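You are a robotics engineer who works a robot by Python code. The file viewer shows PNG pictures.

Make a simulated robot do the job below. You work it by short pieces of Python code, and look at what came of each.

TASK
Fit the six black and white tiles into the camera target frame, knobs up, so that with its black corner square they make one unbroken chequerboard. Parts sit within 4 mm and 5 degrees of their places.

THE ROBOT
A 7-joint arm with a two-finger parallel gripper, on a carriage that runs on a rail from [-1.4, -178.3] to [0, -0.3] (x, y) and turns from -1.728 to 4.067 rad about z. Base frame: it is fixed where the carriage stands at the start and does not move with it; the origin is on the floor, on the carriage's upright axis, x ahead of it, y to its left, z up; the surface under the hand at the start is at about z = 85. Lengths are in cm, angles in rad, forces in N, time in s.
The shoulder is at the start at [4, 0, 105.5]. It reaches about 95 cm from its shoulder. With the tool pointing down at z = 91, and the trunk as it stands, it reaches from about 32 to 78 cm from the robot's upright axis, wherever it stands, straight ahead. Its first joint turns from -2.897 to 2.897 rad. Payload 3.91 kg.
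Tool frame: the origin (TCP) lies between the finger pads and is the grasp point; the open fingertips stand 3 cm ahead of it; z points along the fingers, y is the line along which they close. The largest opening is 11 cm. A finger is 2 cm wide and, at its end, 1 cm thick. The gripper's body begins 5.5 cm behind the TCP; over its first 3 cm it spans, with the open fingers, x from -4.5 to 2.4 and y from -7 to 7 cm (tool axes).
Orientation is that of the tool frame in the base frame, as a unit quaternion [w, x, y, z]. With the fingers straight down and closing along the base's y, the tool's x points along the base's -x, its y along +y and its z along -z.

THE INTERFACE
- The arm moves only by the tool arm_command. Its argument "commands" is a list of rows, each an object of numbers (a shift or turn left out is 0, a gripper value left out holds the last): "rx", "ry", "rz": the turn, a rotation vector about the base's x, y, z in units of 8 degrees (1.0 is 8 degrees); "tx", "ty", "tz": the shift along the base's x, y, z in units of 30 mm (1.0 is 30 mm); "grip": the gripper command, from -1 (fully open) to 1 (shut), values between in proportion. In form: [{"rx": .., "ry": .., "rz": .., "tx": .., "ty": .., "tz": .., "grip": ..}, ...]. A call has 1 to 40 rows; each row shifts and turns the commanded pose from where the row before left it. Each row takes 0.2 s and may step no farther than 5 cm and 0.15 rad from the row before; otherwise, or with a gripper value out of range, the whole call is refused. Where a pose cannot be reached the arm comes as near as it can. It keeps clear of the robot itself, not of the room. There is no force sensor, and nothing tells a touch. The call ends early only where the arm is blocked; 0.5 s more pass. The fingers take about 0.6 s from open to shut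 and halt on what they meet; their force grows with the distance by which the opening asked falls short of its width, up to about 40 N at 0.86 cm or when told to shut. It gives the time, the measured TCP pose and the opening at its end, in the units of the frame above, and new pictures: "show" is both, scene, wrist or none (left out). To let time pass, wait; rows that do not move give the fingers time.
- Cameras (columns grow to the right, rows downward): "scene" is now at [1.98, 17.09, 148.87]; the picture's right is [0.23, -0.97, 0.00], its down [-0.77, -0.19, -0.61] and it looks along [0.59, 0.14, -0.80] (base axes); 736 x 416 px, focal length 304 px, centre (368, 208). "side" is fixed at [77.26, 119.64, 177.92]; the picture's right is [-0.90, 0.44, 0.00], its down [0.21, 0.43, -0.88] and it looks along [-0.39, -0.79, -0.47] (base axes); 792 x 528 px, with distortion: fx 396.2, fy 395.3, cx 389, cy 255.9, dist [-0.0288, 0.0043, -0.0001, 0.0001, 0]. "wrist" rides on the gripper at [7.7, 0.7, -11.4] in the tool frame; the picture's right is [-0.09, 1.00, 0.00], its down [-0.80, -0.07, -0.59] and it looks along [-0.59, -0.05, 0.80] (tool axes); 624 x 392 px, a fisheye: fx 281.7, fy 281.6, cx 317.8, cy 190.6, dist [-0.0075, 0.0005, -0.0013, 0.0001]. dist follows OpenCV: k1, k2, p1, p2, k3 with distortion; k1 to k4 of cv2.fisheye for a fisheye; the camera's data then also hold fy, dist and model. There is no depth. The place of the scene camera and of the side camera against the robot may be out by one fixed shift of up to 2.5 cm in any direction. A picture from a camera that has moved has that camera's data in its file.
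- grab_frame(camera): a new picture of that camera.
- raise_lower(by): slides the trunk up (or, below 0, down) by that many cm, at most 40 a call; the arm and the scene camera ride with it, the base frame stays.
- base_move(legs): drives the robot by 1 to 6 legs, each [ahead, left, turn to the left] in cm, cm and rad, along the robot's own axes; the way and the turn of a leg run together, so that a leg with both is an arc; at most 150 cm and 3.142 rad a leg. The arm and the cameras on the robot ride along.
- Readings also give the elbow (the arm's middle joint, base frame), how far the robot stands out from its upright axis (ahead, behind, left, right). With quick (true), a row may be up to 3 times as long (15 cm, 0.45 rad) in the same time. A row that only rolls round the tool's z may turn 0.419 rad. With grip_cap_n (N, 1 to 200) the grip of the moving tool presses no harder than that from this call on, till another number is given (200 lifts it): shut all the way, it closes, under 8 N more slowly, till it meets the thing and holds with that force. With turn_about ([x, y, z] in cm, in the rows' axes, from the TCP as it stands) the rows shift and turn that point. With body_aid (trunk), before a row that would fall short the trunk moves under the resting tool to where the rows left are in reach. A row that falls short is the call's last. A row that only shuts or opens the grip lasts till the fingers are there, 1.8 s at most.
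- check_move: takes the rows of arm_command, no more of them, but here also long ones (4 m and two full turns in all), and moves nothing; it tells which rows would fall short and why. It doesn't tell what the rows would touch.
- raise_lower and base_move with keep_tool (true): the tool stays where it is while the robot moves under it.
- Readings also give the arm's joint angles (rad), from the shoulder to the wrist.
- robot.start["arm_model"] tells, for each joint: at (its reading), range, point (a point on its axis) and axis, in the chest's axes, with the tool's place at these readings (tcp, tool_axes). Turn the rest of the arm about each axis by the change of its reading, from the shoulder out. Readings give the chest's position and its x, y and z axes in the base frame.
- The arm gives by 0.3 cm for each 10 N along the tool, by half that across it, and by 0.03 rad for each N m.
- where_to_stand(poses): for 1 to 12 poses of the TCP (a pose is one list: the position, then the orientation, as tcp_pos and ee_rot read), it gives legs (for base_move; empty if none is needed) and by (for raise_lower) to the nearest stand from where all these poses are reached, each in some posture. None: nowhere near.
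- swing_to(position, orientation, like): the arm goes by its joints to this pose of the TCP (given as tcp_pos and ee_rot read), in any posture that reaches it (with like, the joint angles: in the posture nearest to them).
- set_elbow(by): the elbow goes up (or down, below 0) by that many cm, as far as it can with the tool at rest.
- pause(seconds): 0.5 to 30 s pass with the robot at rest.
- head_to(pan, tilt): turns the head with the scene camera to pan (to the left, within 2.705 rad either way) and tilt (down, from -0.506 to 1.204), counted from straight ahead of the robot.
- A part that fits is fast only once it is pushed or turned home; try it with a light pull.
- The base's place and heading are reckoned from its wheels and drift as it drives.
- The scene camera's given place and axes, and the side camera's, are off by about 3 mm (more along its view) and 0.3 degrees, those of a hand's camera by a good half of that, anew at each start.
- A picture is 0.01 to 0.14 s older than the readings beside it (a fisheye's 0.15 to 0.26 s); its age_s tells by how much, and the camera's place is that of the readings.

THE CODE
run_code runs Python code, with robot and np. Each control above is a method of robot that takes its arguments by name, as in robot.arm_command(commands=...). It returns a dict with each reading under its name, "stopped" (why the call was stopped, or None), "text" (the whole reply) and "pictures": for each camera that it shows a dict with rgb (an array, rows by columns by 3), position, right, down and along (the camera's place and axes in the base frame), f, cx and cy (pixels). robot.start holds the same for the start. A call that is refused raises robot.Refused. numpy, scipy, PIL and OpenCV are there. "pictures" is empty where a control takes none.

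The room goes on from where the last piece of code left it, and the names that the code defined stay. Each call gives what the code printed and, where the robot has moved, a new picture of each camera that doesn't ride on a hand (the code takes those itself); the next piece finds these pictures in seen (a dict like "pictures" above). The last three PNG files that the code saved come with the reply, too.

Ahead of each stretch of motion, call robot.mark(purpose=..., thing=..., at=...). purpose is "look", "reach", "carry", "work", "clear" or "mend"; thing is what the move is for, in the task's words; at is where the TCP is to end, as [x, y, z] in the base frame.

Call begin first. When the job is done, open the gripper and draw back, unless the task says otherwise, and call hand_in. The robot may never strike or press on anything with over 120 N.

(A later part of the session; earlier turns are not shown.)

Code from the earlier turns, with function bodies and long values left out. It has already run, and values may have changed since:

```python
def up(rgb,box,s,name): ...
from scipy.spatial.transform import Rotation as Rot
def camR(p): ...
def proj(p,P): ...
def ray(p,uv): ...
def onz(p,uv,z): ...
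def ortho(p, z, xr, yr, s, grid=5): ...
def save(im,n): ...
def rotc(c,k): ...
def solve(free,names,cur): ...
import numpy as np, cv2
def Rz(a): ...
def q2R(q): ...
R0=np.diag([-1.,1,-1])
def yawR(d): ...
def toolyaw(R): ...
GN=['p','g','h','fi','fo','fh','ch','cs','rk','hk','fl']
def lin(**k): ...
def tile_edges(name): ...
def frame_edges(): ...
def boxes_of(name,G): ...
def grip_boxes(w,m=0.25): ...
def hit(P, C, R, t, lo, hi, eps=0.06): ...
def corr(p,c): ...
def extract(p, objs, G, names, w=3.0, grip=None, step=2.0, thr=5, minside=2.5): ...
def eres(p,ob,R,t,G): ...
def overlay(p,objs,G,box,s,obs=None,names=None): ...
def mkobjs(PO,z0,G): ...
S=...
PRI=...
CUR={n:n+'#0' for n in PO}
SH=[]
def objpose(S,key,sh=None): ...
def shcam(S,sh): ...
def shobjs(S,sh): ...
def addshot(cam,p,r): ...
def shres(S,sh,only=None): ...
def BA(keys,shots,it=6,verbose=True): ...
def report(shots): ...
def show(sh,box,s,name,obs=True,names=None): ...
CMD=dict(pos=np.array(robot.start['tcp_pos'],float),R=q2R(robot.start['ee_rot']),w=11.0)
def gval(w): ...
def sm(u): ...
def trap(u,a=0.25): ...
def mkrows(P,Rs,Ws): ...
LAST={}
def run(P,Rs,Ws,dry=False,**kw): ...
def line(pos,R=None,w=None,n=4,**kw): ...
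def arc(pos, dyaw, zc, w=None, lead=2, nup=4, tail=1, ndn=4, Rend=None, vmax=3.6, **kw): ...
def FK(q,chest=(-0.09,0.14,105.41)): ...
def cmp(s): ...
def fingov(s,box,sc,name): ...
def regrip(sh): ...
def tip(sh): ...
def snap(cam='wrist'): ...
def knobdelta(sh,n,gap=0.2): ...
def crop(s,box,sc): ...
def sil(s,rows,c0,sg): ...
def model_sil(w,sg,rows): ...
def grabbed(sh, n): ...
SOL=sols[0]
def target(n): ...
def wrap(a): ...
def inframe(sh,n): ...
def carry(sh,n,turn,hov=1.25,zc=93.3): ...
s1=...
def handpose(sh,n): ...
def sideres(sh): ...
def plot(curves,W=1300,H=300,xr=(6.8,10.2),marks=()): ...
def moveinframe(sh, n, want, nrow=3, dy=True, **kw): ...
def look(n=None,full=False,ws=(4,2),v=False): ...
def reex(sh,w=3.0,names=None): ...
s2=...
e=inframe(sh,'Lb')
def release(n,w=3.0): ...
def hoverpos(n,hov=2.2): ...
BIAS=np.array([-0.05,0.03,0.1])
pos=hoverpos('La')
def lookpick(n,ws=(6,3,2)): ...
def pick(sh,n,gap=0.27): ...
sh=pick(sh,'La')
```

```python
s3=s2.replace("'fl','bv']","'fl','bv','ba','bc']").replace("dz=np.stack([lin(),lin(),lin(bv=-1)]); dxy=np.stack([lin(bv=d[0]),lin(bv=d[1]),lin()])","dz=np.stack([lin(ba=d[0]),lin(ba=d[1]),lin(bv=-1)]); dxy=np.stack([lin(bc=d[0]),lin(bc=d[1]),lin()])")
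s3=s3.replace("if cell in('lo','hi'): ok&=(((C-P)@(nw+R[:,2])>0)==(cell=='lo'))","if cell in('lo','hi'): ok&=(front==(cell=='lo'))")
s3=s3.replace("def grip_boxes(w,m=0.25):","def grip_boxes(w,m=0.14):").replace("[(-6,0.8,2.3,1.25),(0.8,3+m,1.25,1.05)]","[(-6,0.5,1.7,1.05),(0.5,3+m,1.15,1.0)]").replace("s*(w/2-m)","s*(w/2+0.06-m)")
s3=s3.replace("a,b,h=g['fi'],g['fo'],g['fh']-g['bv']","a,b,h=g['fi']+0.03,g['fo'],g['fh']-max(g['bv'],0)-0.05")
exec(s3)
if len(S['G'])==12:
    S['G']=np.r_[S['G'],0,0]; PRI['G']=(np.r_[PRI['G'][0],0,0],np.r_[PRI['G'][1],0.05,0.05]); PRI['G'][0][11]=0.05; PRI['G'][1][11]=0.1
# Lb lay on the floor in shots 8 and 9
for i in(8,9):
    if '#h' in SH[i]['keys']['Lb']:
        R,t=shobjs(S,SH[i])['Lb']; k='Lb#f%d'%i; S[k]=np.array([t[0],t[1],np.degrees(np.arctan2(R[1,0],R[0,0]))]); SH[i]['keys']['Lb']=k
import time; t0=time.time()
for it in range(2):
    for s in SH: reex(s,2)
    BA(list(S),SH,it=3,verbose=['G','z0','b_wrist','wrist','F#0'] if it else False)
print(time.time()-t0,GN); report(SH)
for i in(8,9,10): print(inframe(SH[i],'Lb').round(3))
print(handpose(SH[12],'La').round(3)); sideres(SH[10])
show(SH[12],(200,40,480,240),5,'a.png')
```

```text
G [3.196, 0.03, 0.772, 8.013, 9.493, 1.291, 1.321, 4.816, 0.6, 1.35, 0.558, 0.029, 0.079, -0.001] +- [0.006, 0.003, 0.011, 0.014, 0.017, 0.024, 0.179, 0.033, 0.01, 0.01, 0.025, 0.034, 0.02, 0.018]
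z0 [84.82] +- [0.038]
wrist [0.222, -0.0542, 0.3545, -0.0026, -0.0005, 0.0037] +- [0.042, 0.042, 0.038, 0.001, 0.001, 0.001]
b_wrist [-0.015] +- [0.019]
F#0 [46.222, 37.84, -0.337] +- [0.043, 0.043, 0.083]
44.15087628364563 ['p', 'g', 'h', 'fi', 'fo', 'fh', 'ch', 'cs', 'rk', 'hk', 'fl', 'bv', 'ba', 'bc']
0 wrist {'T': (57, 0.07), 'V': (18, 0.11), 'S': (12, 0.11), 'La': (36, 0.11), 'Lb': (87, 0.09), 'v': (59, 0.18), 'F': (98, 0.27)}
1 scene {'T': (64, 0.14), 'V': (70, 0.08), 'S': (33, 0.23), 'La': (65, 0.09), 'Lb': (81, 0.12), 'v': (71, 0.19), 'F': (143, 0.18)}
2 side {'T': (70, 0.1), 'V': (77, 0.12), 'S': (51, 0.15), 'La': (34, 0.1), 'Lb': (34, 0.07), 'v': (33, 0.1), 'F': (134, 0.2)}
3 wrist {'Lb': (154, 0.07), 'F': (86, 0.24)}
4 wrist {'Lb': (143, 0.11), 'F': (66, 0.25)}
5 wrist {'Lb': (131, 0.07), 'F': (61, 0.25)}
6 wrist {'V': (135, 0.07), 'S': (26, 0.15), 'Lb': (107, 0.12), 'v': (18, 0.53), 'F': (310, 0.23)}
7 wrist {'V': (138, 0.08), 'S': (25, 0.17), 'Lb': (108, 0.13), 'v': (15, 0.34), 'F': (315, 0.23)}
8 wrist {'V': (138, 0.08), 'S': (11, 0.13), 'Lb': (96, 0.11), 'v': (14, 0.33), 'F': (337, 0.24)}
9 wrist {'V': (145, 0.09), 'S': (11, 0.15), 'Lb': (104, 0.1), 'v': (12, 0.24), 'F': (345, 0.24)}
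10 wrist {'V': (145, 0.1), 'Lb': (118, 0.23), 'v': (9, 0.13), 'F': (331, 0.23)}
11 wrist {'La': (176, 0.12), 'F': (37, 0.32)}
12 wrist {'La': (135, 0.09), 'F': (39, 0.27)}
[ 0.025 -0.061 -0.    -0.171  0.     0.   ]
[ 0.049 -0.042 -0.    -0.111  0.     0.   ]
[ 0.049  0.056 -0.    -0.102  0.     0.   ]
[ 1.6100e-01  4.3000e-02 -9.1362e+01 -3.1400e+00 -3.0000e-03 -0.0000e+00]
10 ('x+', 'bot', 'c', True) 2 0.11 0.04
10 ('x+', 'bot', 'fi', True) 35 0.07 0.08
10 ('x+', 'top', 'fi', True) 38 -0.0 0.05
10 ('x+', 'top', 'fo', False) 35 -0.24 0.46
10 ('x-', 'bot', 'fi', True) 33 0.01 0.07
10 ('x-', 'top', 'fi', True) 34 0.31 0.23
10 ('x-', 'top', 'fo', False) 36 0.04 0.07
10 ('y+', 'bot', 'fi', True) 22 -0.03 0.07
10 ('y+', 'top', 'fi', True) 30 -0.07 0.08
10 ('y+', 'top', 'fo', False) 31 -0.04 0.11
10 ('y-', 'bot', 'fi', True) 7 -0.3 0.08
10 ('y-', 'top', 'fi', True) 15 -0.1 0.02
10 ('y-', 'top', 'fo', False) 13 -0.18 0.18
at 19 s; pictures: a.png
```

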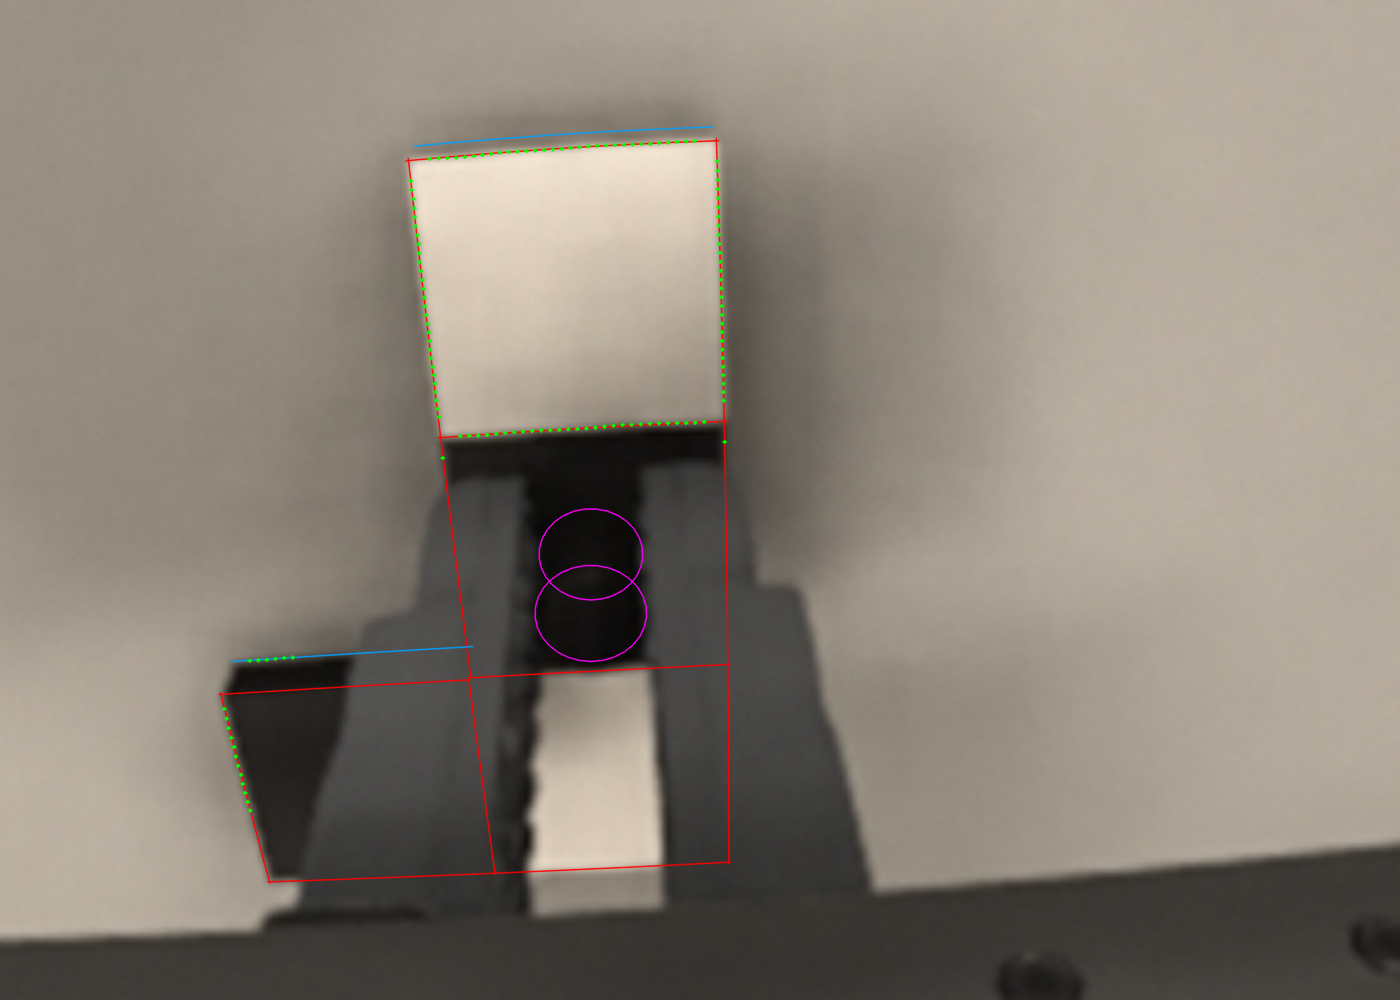

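```python
def wantpose(n,w):
    # w: dx,dy,dz,dyaw,tilt about frame x,tilt about frame y (deg)
    i,j,k=SOL[n]; Rf,tf=objpose(S,'F#0'); G=S['G']
    return Rf@Rot.from_rotvec(np.radians([w[4],w[5],0])).as_matrix()@Rz(np.radians(90*k+w[3])), tf+Rf@np.array([i*G[0]+w[0],j*G[0]+w[1],G[10]+G[2]+w[2]])
def cmdfor(sh,n,w,key=None):
    R,t=shobjs(S,sh)[n]; Rd,td=wantpose(n,w); dR=Rd@R.T; c=sh['cmd']
    tcp=sh['grip'][1]+S['n%d'%sh['id']][:3]
    return c['pos']+(td-t)+(dR-np.eye(3))@(tcp-t), dR@c['R']
def carry(sh,n,turn,w,dry=False,zc=93.3,**kw):
    pos,R=cmdfor(sh,n,w); dy=turn+wrap(toolyaw(R)-toolyaw(CMD['R'])-turn)
    # the arm's own small errors don't turn with the hand: aim the hand from the in-hand pose
    hp=handpose(sh,n); Rd,td=wantpose(n,w); Rg=Rd@(Rot.from_rotvec([hp[4],hp[5],0]).as_matrix()@Rz(np.radians(hp[2]))).T
    R=Rot.from_rotvec(-np.radians(RB)).as_matrix()@Rg@R0; pos=td-Rg@hp[[0,1,3]]-BIAS
    dy=turn+wrap(toolyaw(R)-toolyaw(CMD['R'])-turn); print('to',pos.round(2),'turn',round(dy,1))
    if not dry: robot.mark(purpose='carry',thing=NAME[n]+' into the camera target frame',at=(pos-[0,0,w[2]]).tolist())
    return arc(pos,dy,zc,lead=2,nup=5,tail=2,ndn=5,Rend=R,dry=dry,**kw)
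NAME=dict(Lb='L tile',La='second L tile',S='S tile',V='large corner tile',T='T tile',v='small corner tile')
def errs():
    for s in SH[3:]:
        c=s.get('cmd')
        if c and s['cam']=='wrist': d=S['n%d'%s['id']]; print(s['id'],'est tool - cmd',(s['grip'][1]+d[:3]-c['pos']).round(3),(np.degrees(Rot.from_matrix(s['grip'][0]@c['R'].T).as_rotvec()+d[3:])).round(2))
errs()
RB=np.array([0.08,0.2,0.1]); BIAS=np.array([-0.1,0.05,0.12])
hp=handpose(SH[12],'La'); S[CUR['La']]=hp.copy(); PRI[CUR['La']]=(hp.copy(),PRI[CUR['La']][1])
carry(SH[12],'La',-151,(-0.03,-0.12,1.4,0,0,6),dry=True)
```

```text
4 est tool - cmd [-0.026  0.047  0.117] [0.15 0.22 0.15]
5 est tool - cmd [-0.009  0.086  0.072] [0.07 0.29 0.1 ]
6 est tool - cmd [-0.164  0.09   0.154] [0.18 0.31 0.29]
7 est tool - cmd [-0.183  0.012  0.165] [0.1  0.28 0.27]
8 est tool - cmd [-0.138 -0.027  0.272] [0.08 0.3  0.04]
9 est tool - cmd [-0.097 -0.175  0.218] [0.   0.24 0.07]
10 est tool - cmd [-0.147  0.023  0.005] [0.04 0.25 0.07]
11 est tool - cmd [0.007 0.127 0.176] [-0.    0.22 -0.01]
12 est tool - cmd [-0.091 -0.049  0.045] [0.06 0.17 0.01]
to [52.96 37.79 90.56] turn -150.8
27 rows
every row is in reach
at 19 s; pictures: scene, side
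```

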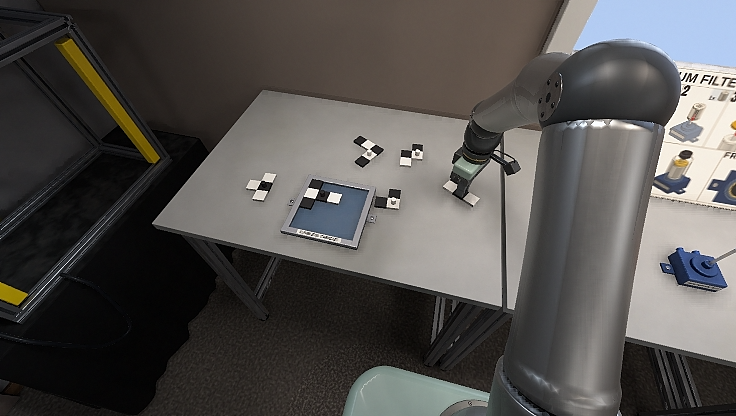

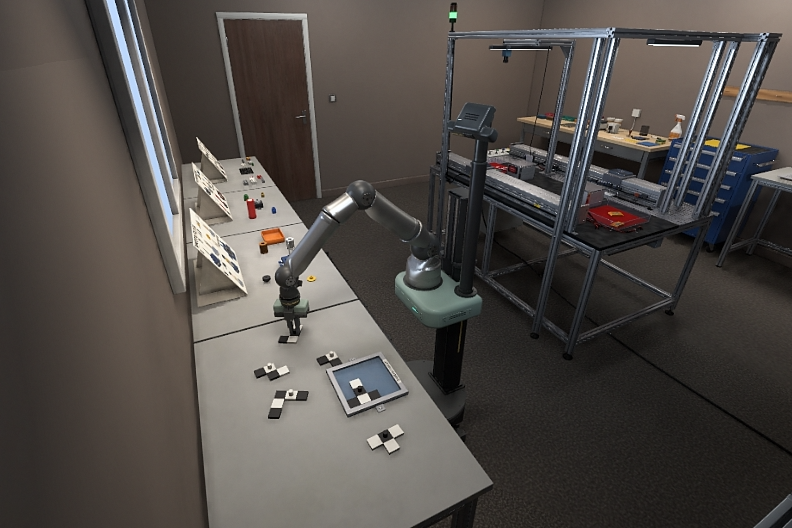

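```python
carry(SH[12],'La',-151,(-0.03,-0.12,1.4,0,0,6))
sh=look('La',ws=(7,4,2))
BA(['n%d'%sh['id'],CUR['La'],CUR['Lb']],[s for s in SH if s['keys']['Lb']==CUR['Lb']],it=3,verbose=False)
print(inframe(sh,'La').round(3),inframe(sh,'Lb').round(3)); sideres(sh)
show(sh,(100,0,560,260),3,'a.png')
```

```text
to [52.96 37.79 90.56] turn -150.8
t 24.8 tcp [52.71, 37.9, 90.69] err [-0.25  0.11  0.13] roterr [-0.02  0.05  0.38] w 1.18 stopped None q [-0.925, 0.911, -0.499, 1.293, 0.49, 1.138, 1.895]
shot 13 cam-tool minus cmd [0.15 0.07 0.05] [ 0.13 -0.19  0.48] FK minus cmd [-0.14  0.16  0.1 ]
13 wrist {'V': (154, 0.08), 'La': (141, 0.11), 'Lb': (202, 0.11), 'F': (185, 0.4)}
hand [ 1.6300e-01  4.1000e-02 -9.1351e+01 -3.1490e+00 -5.0000e-03 -1.0000e-03] was [ 1.6100e-01  4.3000e-02 -9.1362e+01 -3.1400e+00 -3.0000e-03 -0.0000e+00]
in frame [-0.068 -0.102  1.394  0.251  5.654  0.035]
[-0.066 -0.106  1.394  0.252  5.662  0.043] [ 0.05   0.05  -0.    -0.142  0.     0.   ]
13 ('x+', 'top', 'fi', False) 4 2.51 0.07
13 ('x+', 'top', 'fo', False) 30 -0.03 0.06
13 ('x-', 'bot', 'fi', True) 44 -0.13 0.12
13 ('x-', 'top', 'fi', True) 44 0.02 0.1
13 ('x-', 'top', 'fo', False) 35 -0.16 0.22
13 ('y+', 'top', 'fo', False) 28 -0.09 0.05
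at 25 s; pictures: scene, side, a.png
```

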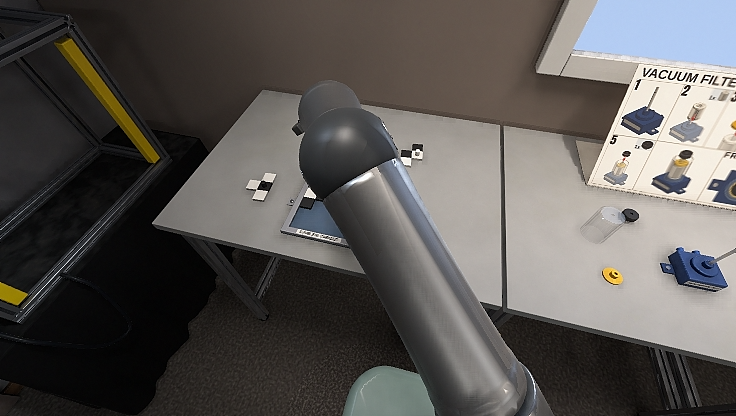

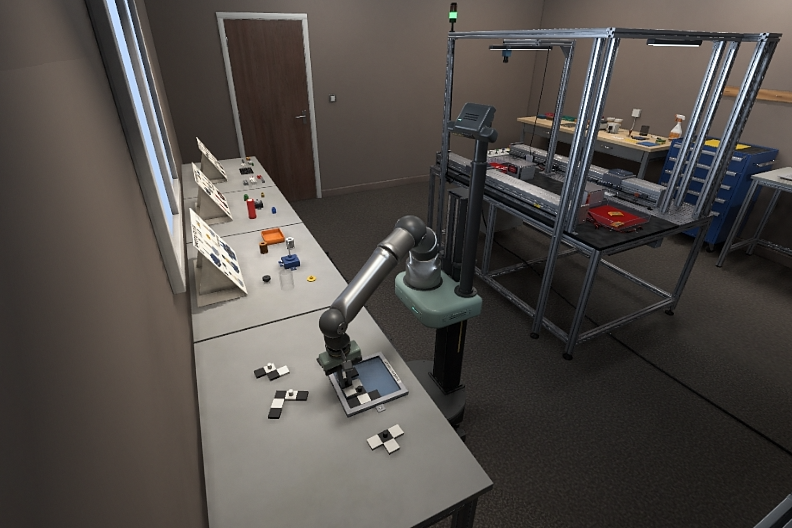

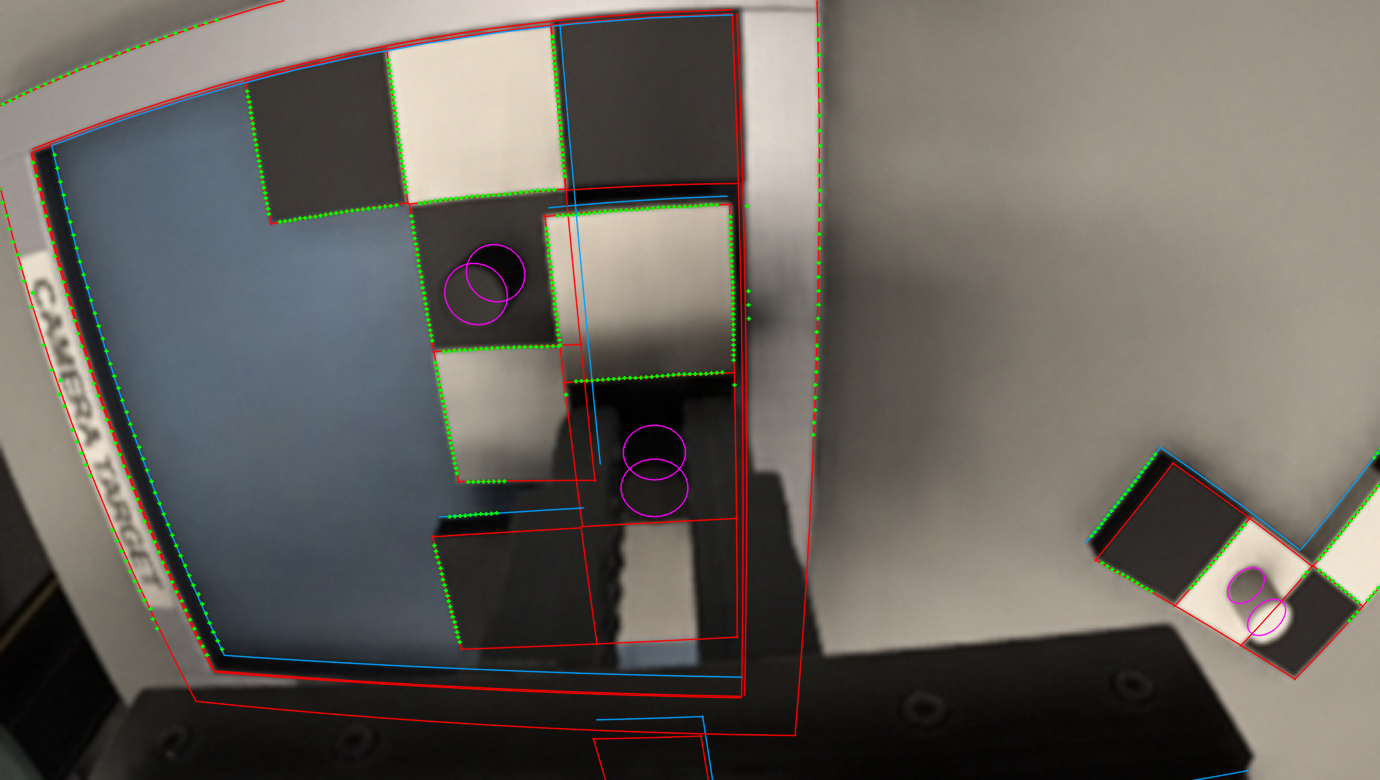

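```python
def pathin(sh,n,W,**kw):
    C=[cmdfor(sh,n,w) for w in W]
    return run([c[0] for c in C],[c[1] for c in C],[CMD['w']]*len(C),**kw)
W=[(-0.06,-0.12,1.15,0,0,5.8),(-0.05,-0.12,0.8,0,0,6),(0.0,-0.12,0.64,0,0,6),(0.12,-0.12,0.62,0,0,6),(0.23,-0.12,0.61,0,0,6),(0.23,-0.12,0.5,0,0,5),(0.2,-0.12,0.35,0,0,2.5),(0.15,-0.1,0.22,0,0,0),(0.08,0.03,0.17,0,0,0),(0.06,0.17,0.13,0,0,0)]
pathin(sh,'La',W)
sh=look('La',ws=(5,3,2))
BA(['n%d'%sh['id'],CUR['La']],[sh],it=2,verbose=False)
show(sh,(170,0,400,240),4,'a.png'); save(crop(sh,(170,0,400,240),4),'b.png')
```

```text
t 27.0 tcp [52.66, 37.93, 89.39] err [-0.11 -0.13  0.09] roterr [-0.25  0.29  0.14] w 1.18 stopped None q [-0.976, 0.897, -0.522, 1.372, 0.478, 1.004, 1.913]
shot 14 cam-tool minus cmd [ 0.23 -0.08  0.08] [-0.26  0.18  0.28] FK minus cmd [-0.11  0.03  0.11]
14 wrist {'V': (150, 0.07), 'La': (106, 0.11), 'Lb': (199, 0.12), 'F': (182, 0.17)}
hand [ 1.670e-01  3.800e-02 -9.140e+01 -3.159e+00 -6.000e-03 -1.000e-03] was [ 1.6300e-01  4.1000e-02 -9.1351e+01 -3.1490e+00 -5.0000e-03 -1.0000e-03]
in frame [ 0.059 -0.042  0.064 -0.176  0.41   0.295]
at 27 s; pictures: scene, side, a.png, b.png
```

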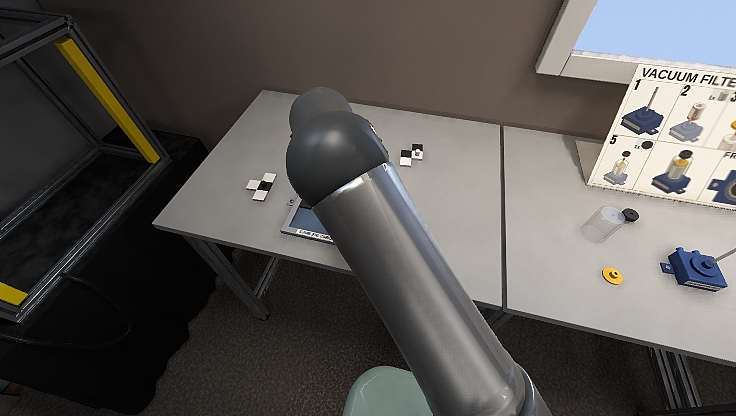

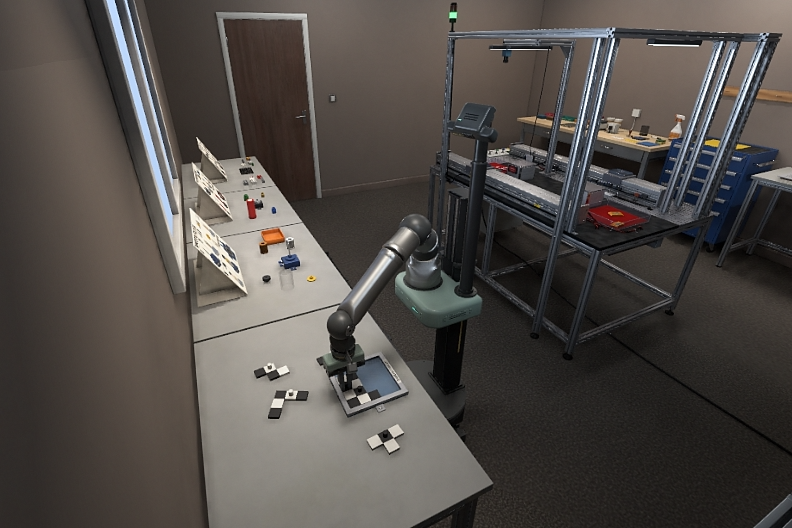

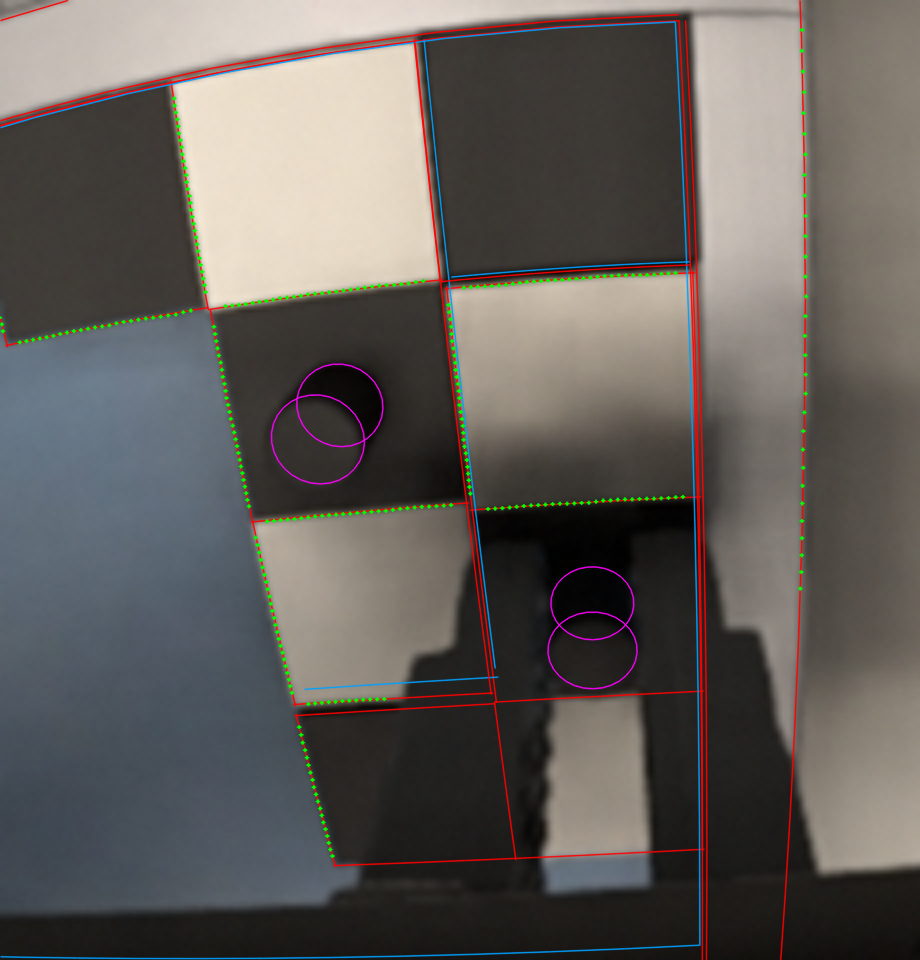

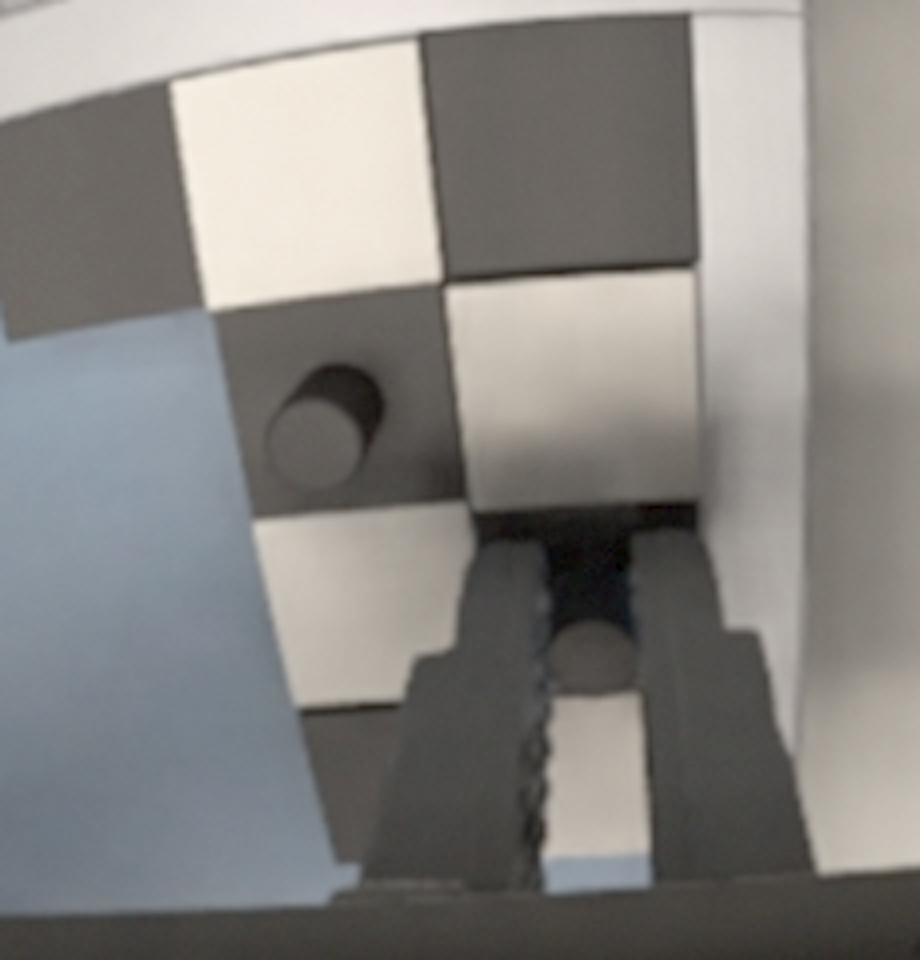

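```python
robot.mark(purpose='work',thing='second L tile, slide it snug in the frame',at=(CMD['pos']+[0,0.14,0]).tolist())
line(CMD['pos']+[0,0.14,0.0],n=2)
robot.mark(purpose='clear',thing='second L tile in the frame',at=(CMD['pos']+[0,0,4]).tolist())
sh=release('La'); print(inframe(sh,'Lb').round(3)); save(np.hstack([overlay(shcam(S,sh),shobjs(S,sh),S['G'],(200,0,400,240),4,sh['obs']),crop(sh,(200,0,400,240),4)]),'b.png')
```

```text
t 27.5 tcp [52.66, 37.94, 89.39] err [-0.11 -0.26  0.09] roterr [-0.33  0.37  0.14] w 1.18 stopped None q [-0.976, 0.899, -0.522, 1.37, 0.478, 1.005, 1.913]
t 28.1 tcp [52.74, 38.18, 89.5] err [-0.03 -0.02  0.2 ] roterr [-0.25 -0.2   0.31] w 2.94 stopped None q [-0.981, 0.899, -0.524, 1.37, 0.476, 0.998, 1.916]
shot 15 cam-tool minus cmd [0.26 0.09 0.08] [-0.28 -0.4   0.21] FK minus cmd [-0.08  0.11  0.08]
15 wrist {'V': (146, 0.07), 'La': (66, 0.16), 'Lb': (186, 0.11), 'F': (227, 0.18)}
released [ 0.229  0.047 -0.    -0.165  0.     0.   ]
[ 0.05   0.05  -0.    -0.142  0.     0.   ]
at 28 s; pictures: scene, side, b.png
```

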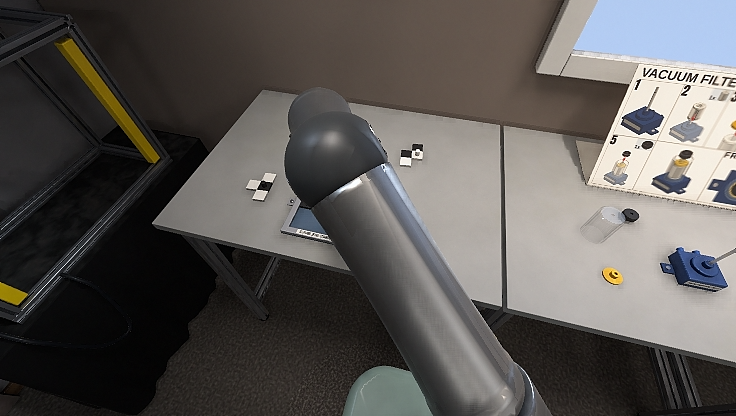

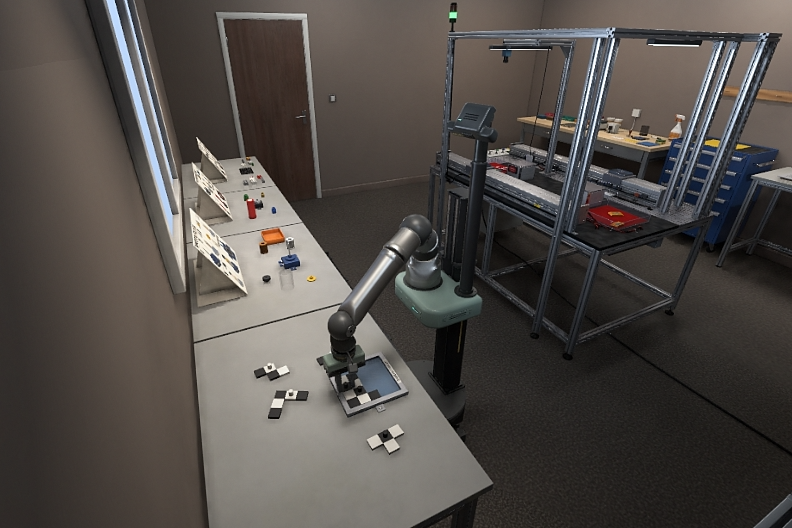

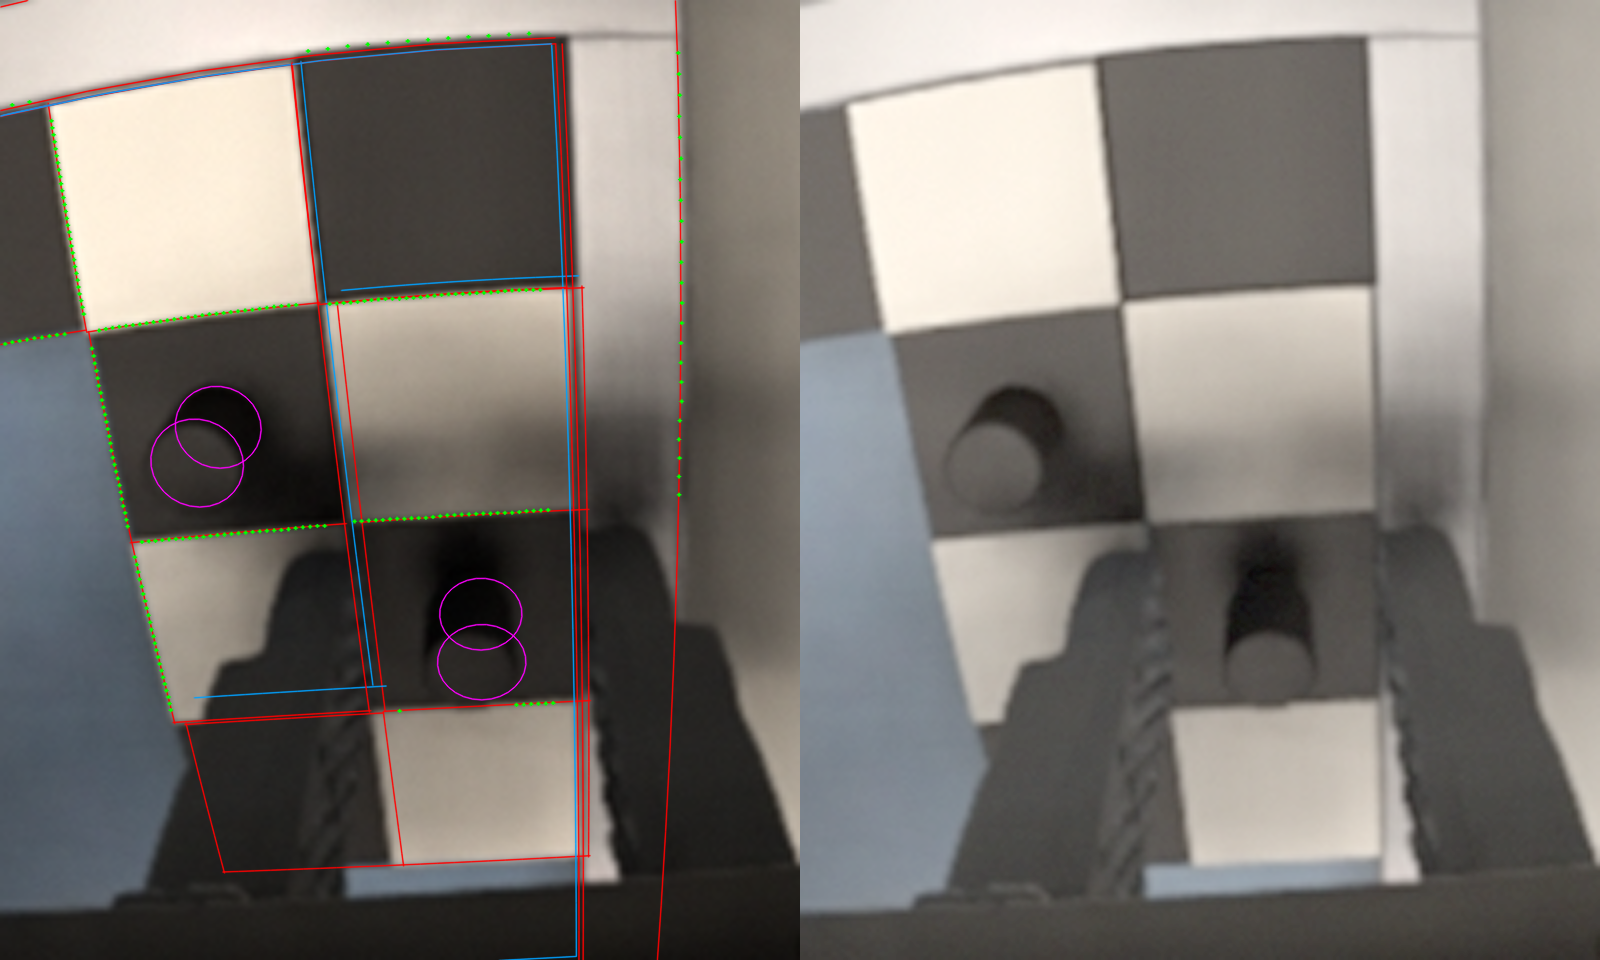

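```python
s4=s3.replace("""                ok&=(~front)|(sw<0.3)|((sw>minside)&(col in('w','fi','fo')))
""","""                free=(~front)|(sw<0.3)|((sw>minside)&(col in('w','fi','fo')))
""").replace("""            ww=np.full(len(s),w)
""","""            ww=np.full(len(s),w); free=np.ones(len(s),bool)
""").replace("""                        if kind=='bot' or col in('b','c') or not nb: ok&=~ins
""","""                        if kind=='bot' or col in('b','c') or not nb: ok&=~ins
                        elif col=='w': free|=ins&(abs(l[:,2]-hi[2])<0.2)
""").replace("""            if grip is not None:
""","""            ok&=free
            if grip is not None:
""").replace("for lo,hi in (bx+kn if off==0 else kn):\n                    ok&=~hit(P+nw*(0.02+off*dist)+R[:,2]*0.02,C,Ro,to,lo,hi)","for lo,hi in (bx+kn if off==0 else kn):\n                    ok&=~hit(P+nw*(0.02+off*dist)+R[:,2]*0.02,C,Ro,to,lo,hi,0.1)")
exec(s4)
S['G'][9]=1.5; PRI['G'][0][9]=1.5
k=CUR['La']; S[k][0]-=0.18
for w in(3,2): reex(sh,w); BA(['n%d'%sh['id'],k],[sh],it=3,verbose=False)
print(inframe(sh,'La').round(3)); report([sh])
def goto(n,dyaw=0,hov=2.2):
    pos=hoverpos(n,hov); robot.mark(purpose='reach',thing=NAME[n]+' (its knob)',at=(pos-[0,0,hov]).tolist())
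    Rend=Rot.from_rotvec(-np.radians([0.05,0.15,0])).as_matrix()@yawR(toolyaw(CMD['R'])+dyaw)
    arc(pos,dyaw,93.5,lead=2,nup=4,tail=0,ndn=4,Rend=Rend,w=3.0)
    return lookpick(n)
sh=goto('S'); show(sh,(100,0,560,260),3,'a.png')
```

```text
[ 0.066  0.046 -0.    -0.135  0.     0.   ]
15 wrist {'V': (143, 0.07), 'La': (97, 0.14), 'Lb': (200, 0.1), 'F': (229, 0.21)}
t 31.0 tcp [71.45, 19.41, 91.01] err [-0.08  0.02  0.04] roterr [-0.27 -0.01  0.31] w 2.94 stopped None q [-0.487, 1.114, -0.524, 0.864, 0.487, 1.258, 1.632]
shot 16 cam-tool minus cmd [ 0.07 -0.02  0.01] [-0.14 -0.08  0.28] FK minus cmd [-0.18  0.1  -0.02]
16 wrist {'S': (215, 0.44), 'v': (125, 0.22), 'F': (6, 0.24)}
[71.457 19.417  6.451] delta [ 0.079 -0.229 -2.179]
at 31 s; pictures: scene, side, a.png
```

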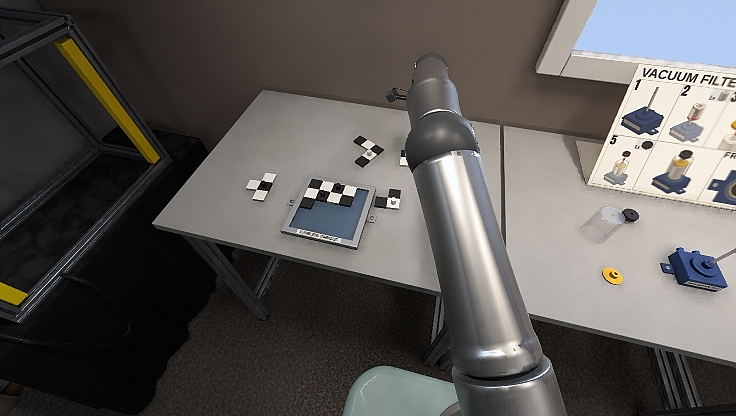

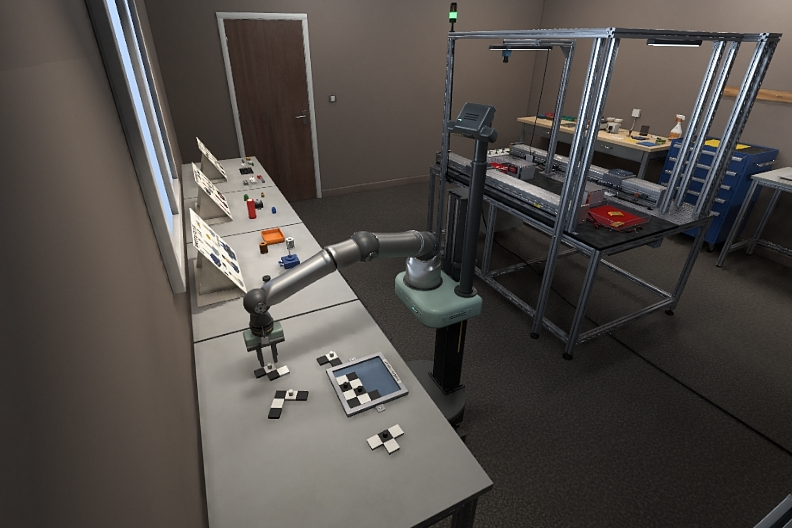

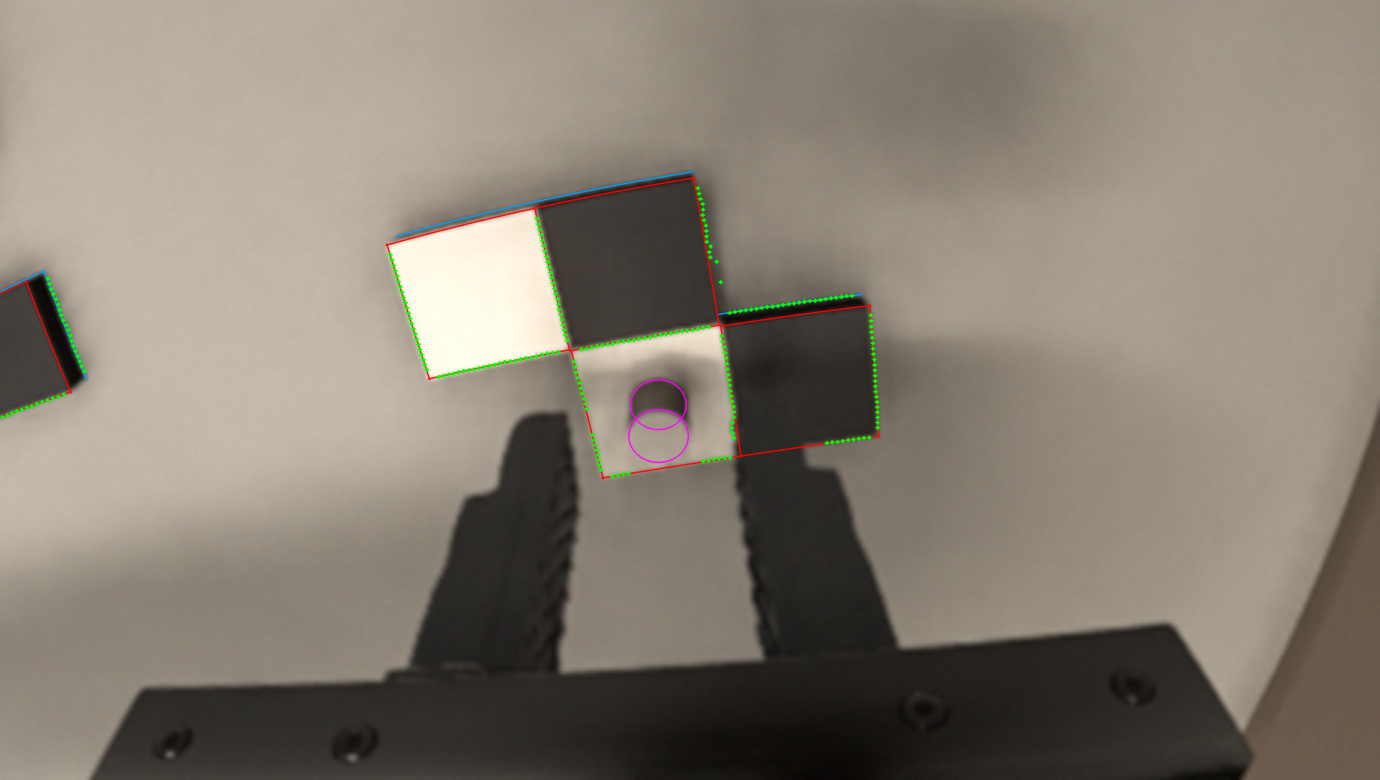

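```python
sh=pick(sh,'S',0.33); show(sh,(170,40,480,240),4,'a.png'); print(LAST['r']['elbow'])
BIAS=np.array([-0.12,0.05,0.12]); RB=np.array([0.0,0.1,-0.1])
carry(sh,'S',174,(0.0,-0.15,1.35,0,0,-3),dry=True)
```

```text
t 33.1 tcp [71.76, 19.1, 88.76] err [ 0.15 -0.06 -0.06] roterr [-0.19 -0.09  0.47] w 1.14 stopped None q [-0.482, 1.138, -0.515, 0.874, 0.492, 1.222, 1.625]
shot 17 cam-tool minus cmd [0.07 0.   0.06] [-0.06 -0.25  0.31] FK minus cmd [-0.13  0.12  0.06]
17 wrist {'S': (205, 0.57), 'v': (110, 0.16)}
before [71.457 19.417  6.451] after [71.501 19.334  6.838] hand [-5.2000e-02  4.7000e-02  9.5921e+01 -3.1860e+00 -6.0000e-03  2.0000e-03]
[36.75, 14.81, 118.58]
to [43.09 44.09 90.56] turn 173.2
31 rows
every row is in reach
at 33 s; pictures: scene, side, a.png
```

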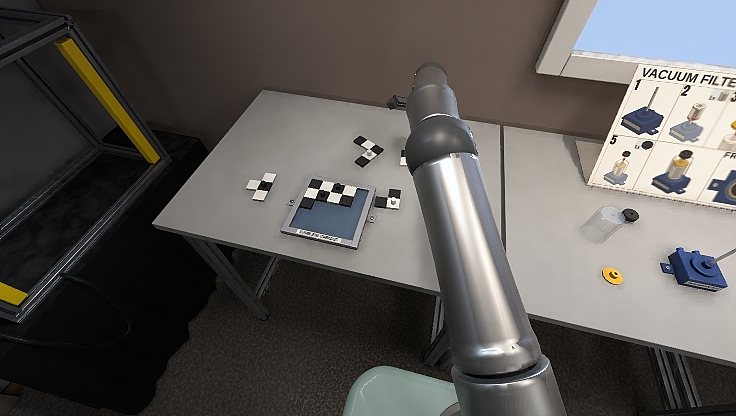

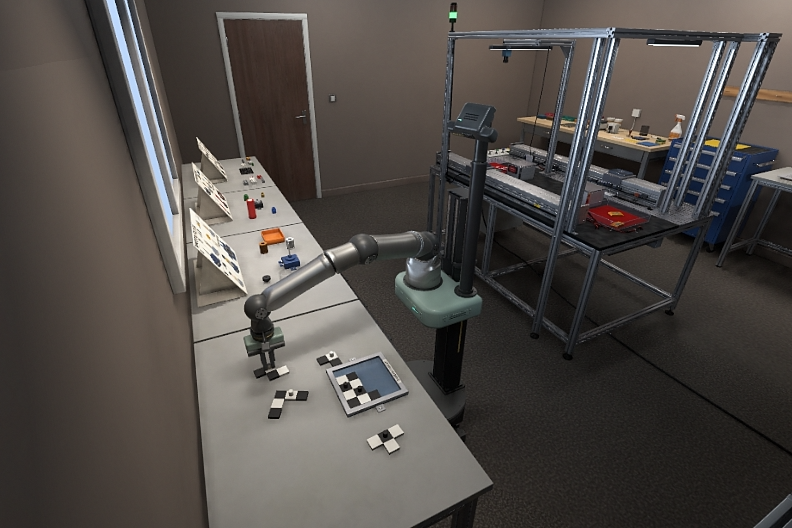

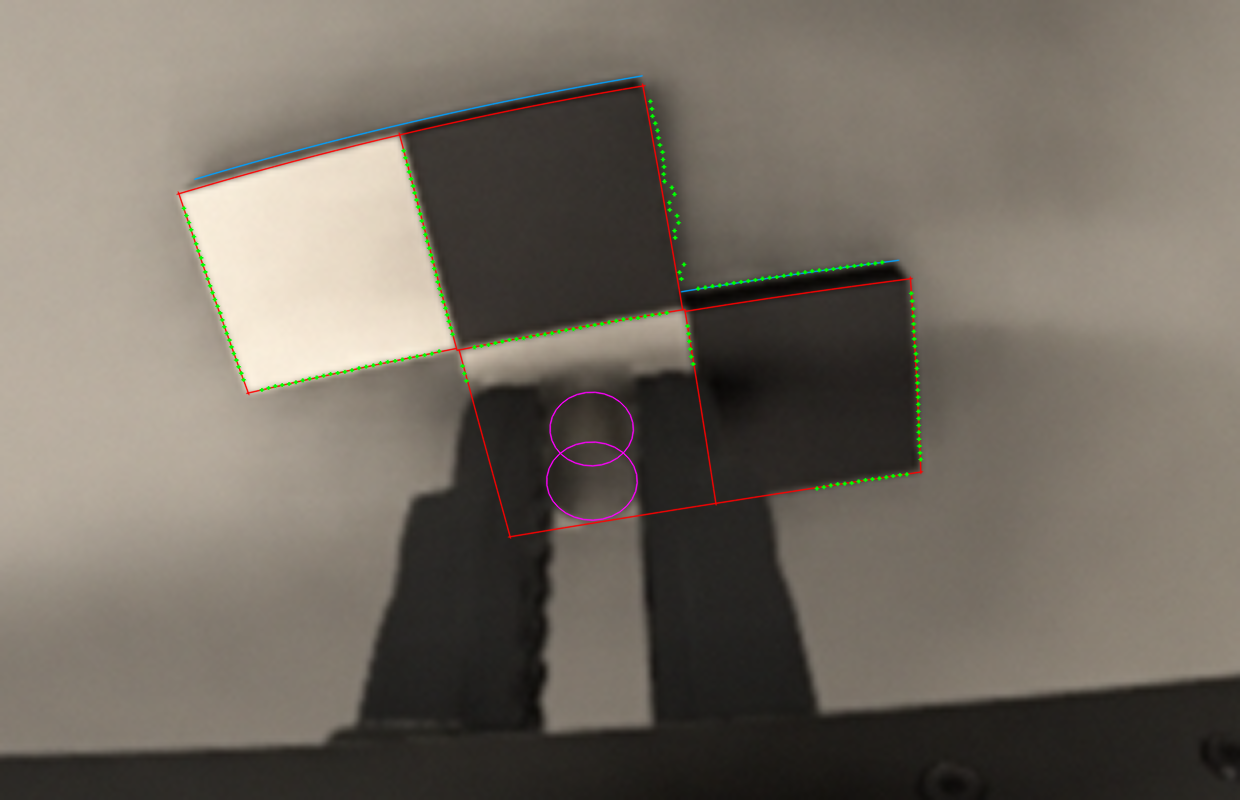

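```python
def prune(sh,lim=0.8):
    for n,r in shres(S,sh).items():
        ob=sh['obs'][n]; ob['wt']=np.where(abs(r)>lim*ob['wt'],0,ob['wt'])
for s in SH[-2:]: prune(s)
BA(['n%d'%sh['id'],sh['keys']['S']],[sh],it=3,verbose=False)
hp=handpose(sh,'S'); print(hp.round(3)); S[CUR['S']]=hp.copy(); PRI[CUR['S']]=(hp.copy(),PRI[CUR['S']][1])
carry(sh,'S',174,(0.05,-0.15,1.4,0,0,-4))
def refine(sh,n,others=()):
    prune(sh); ks=['n%d'%sh['id'],CUR[n]]+[CUR[o] for o in others]
    shots=[s for s in SH if s is sh or any(s['keys'][o]==CUR[o] for o in others)]
    BA(ks,shots,it=3,verbose=False)
    for o in (n,)+tuple(others): print(o,inframe(sh,o).round(3))
sh=look('S',ws=(7,4,2)); refine(sh,'S',('La','Lb'))
show(sh,(100,0,560,260),3,'a.png')
```

```text
[-5.0000e-02  4.5000e-02  9.5941e+01 -3.1900e+00 -6.0000e-03  1.0000e-03]
to [43.08 44.09 90.62] turn 173.2
t 39.8 tcp [43.26, 44.04, 90.78] err [ 0.18 -0.05  0.16] roterr [ 0.03  0.17 -0.07] w 1.14 stopped None q [-0.808, 0.726, 0.077, 1.543, -0.129, 0.836, -0.513]
shot 18 cam-tool minus cmd [ 0.06 -0.09  0.11] [ 0.04  0.26 -0.07] FK minus cmd [-0.06  0.13  0.07]
18 wrist {'V': (78, 0.08), 'S': (154, 0.25), 'La': (121, 0.1), 'Lb': (145, 0.09), 'F': (98, 0.38)}
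hand [-7.4000e-02  6.4000e-02  9.6043e+01 -3.1510e+00 -2.0000e-03  2.0000e-03] was [-5.0000e-02  4.5000e-02  9.5941e+01 -3.1900e+00 -6.0000e-03  1.0000e-03]
in frame [ 0.091 -0.282  1.397  0.229 -3.456  0.012]
S [ 0.089 -0.282  1.403  0.215 -3.466 -0.045]
La [ 0.061  0.048 -0.    -0.19   0.     0.   ]
Lb [ 0.05   0.048 -0.    -0.167  0.     0.   ]
at 40 s; pictures: scene, side, a.png
```

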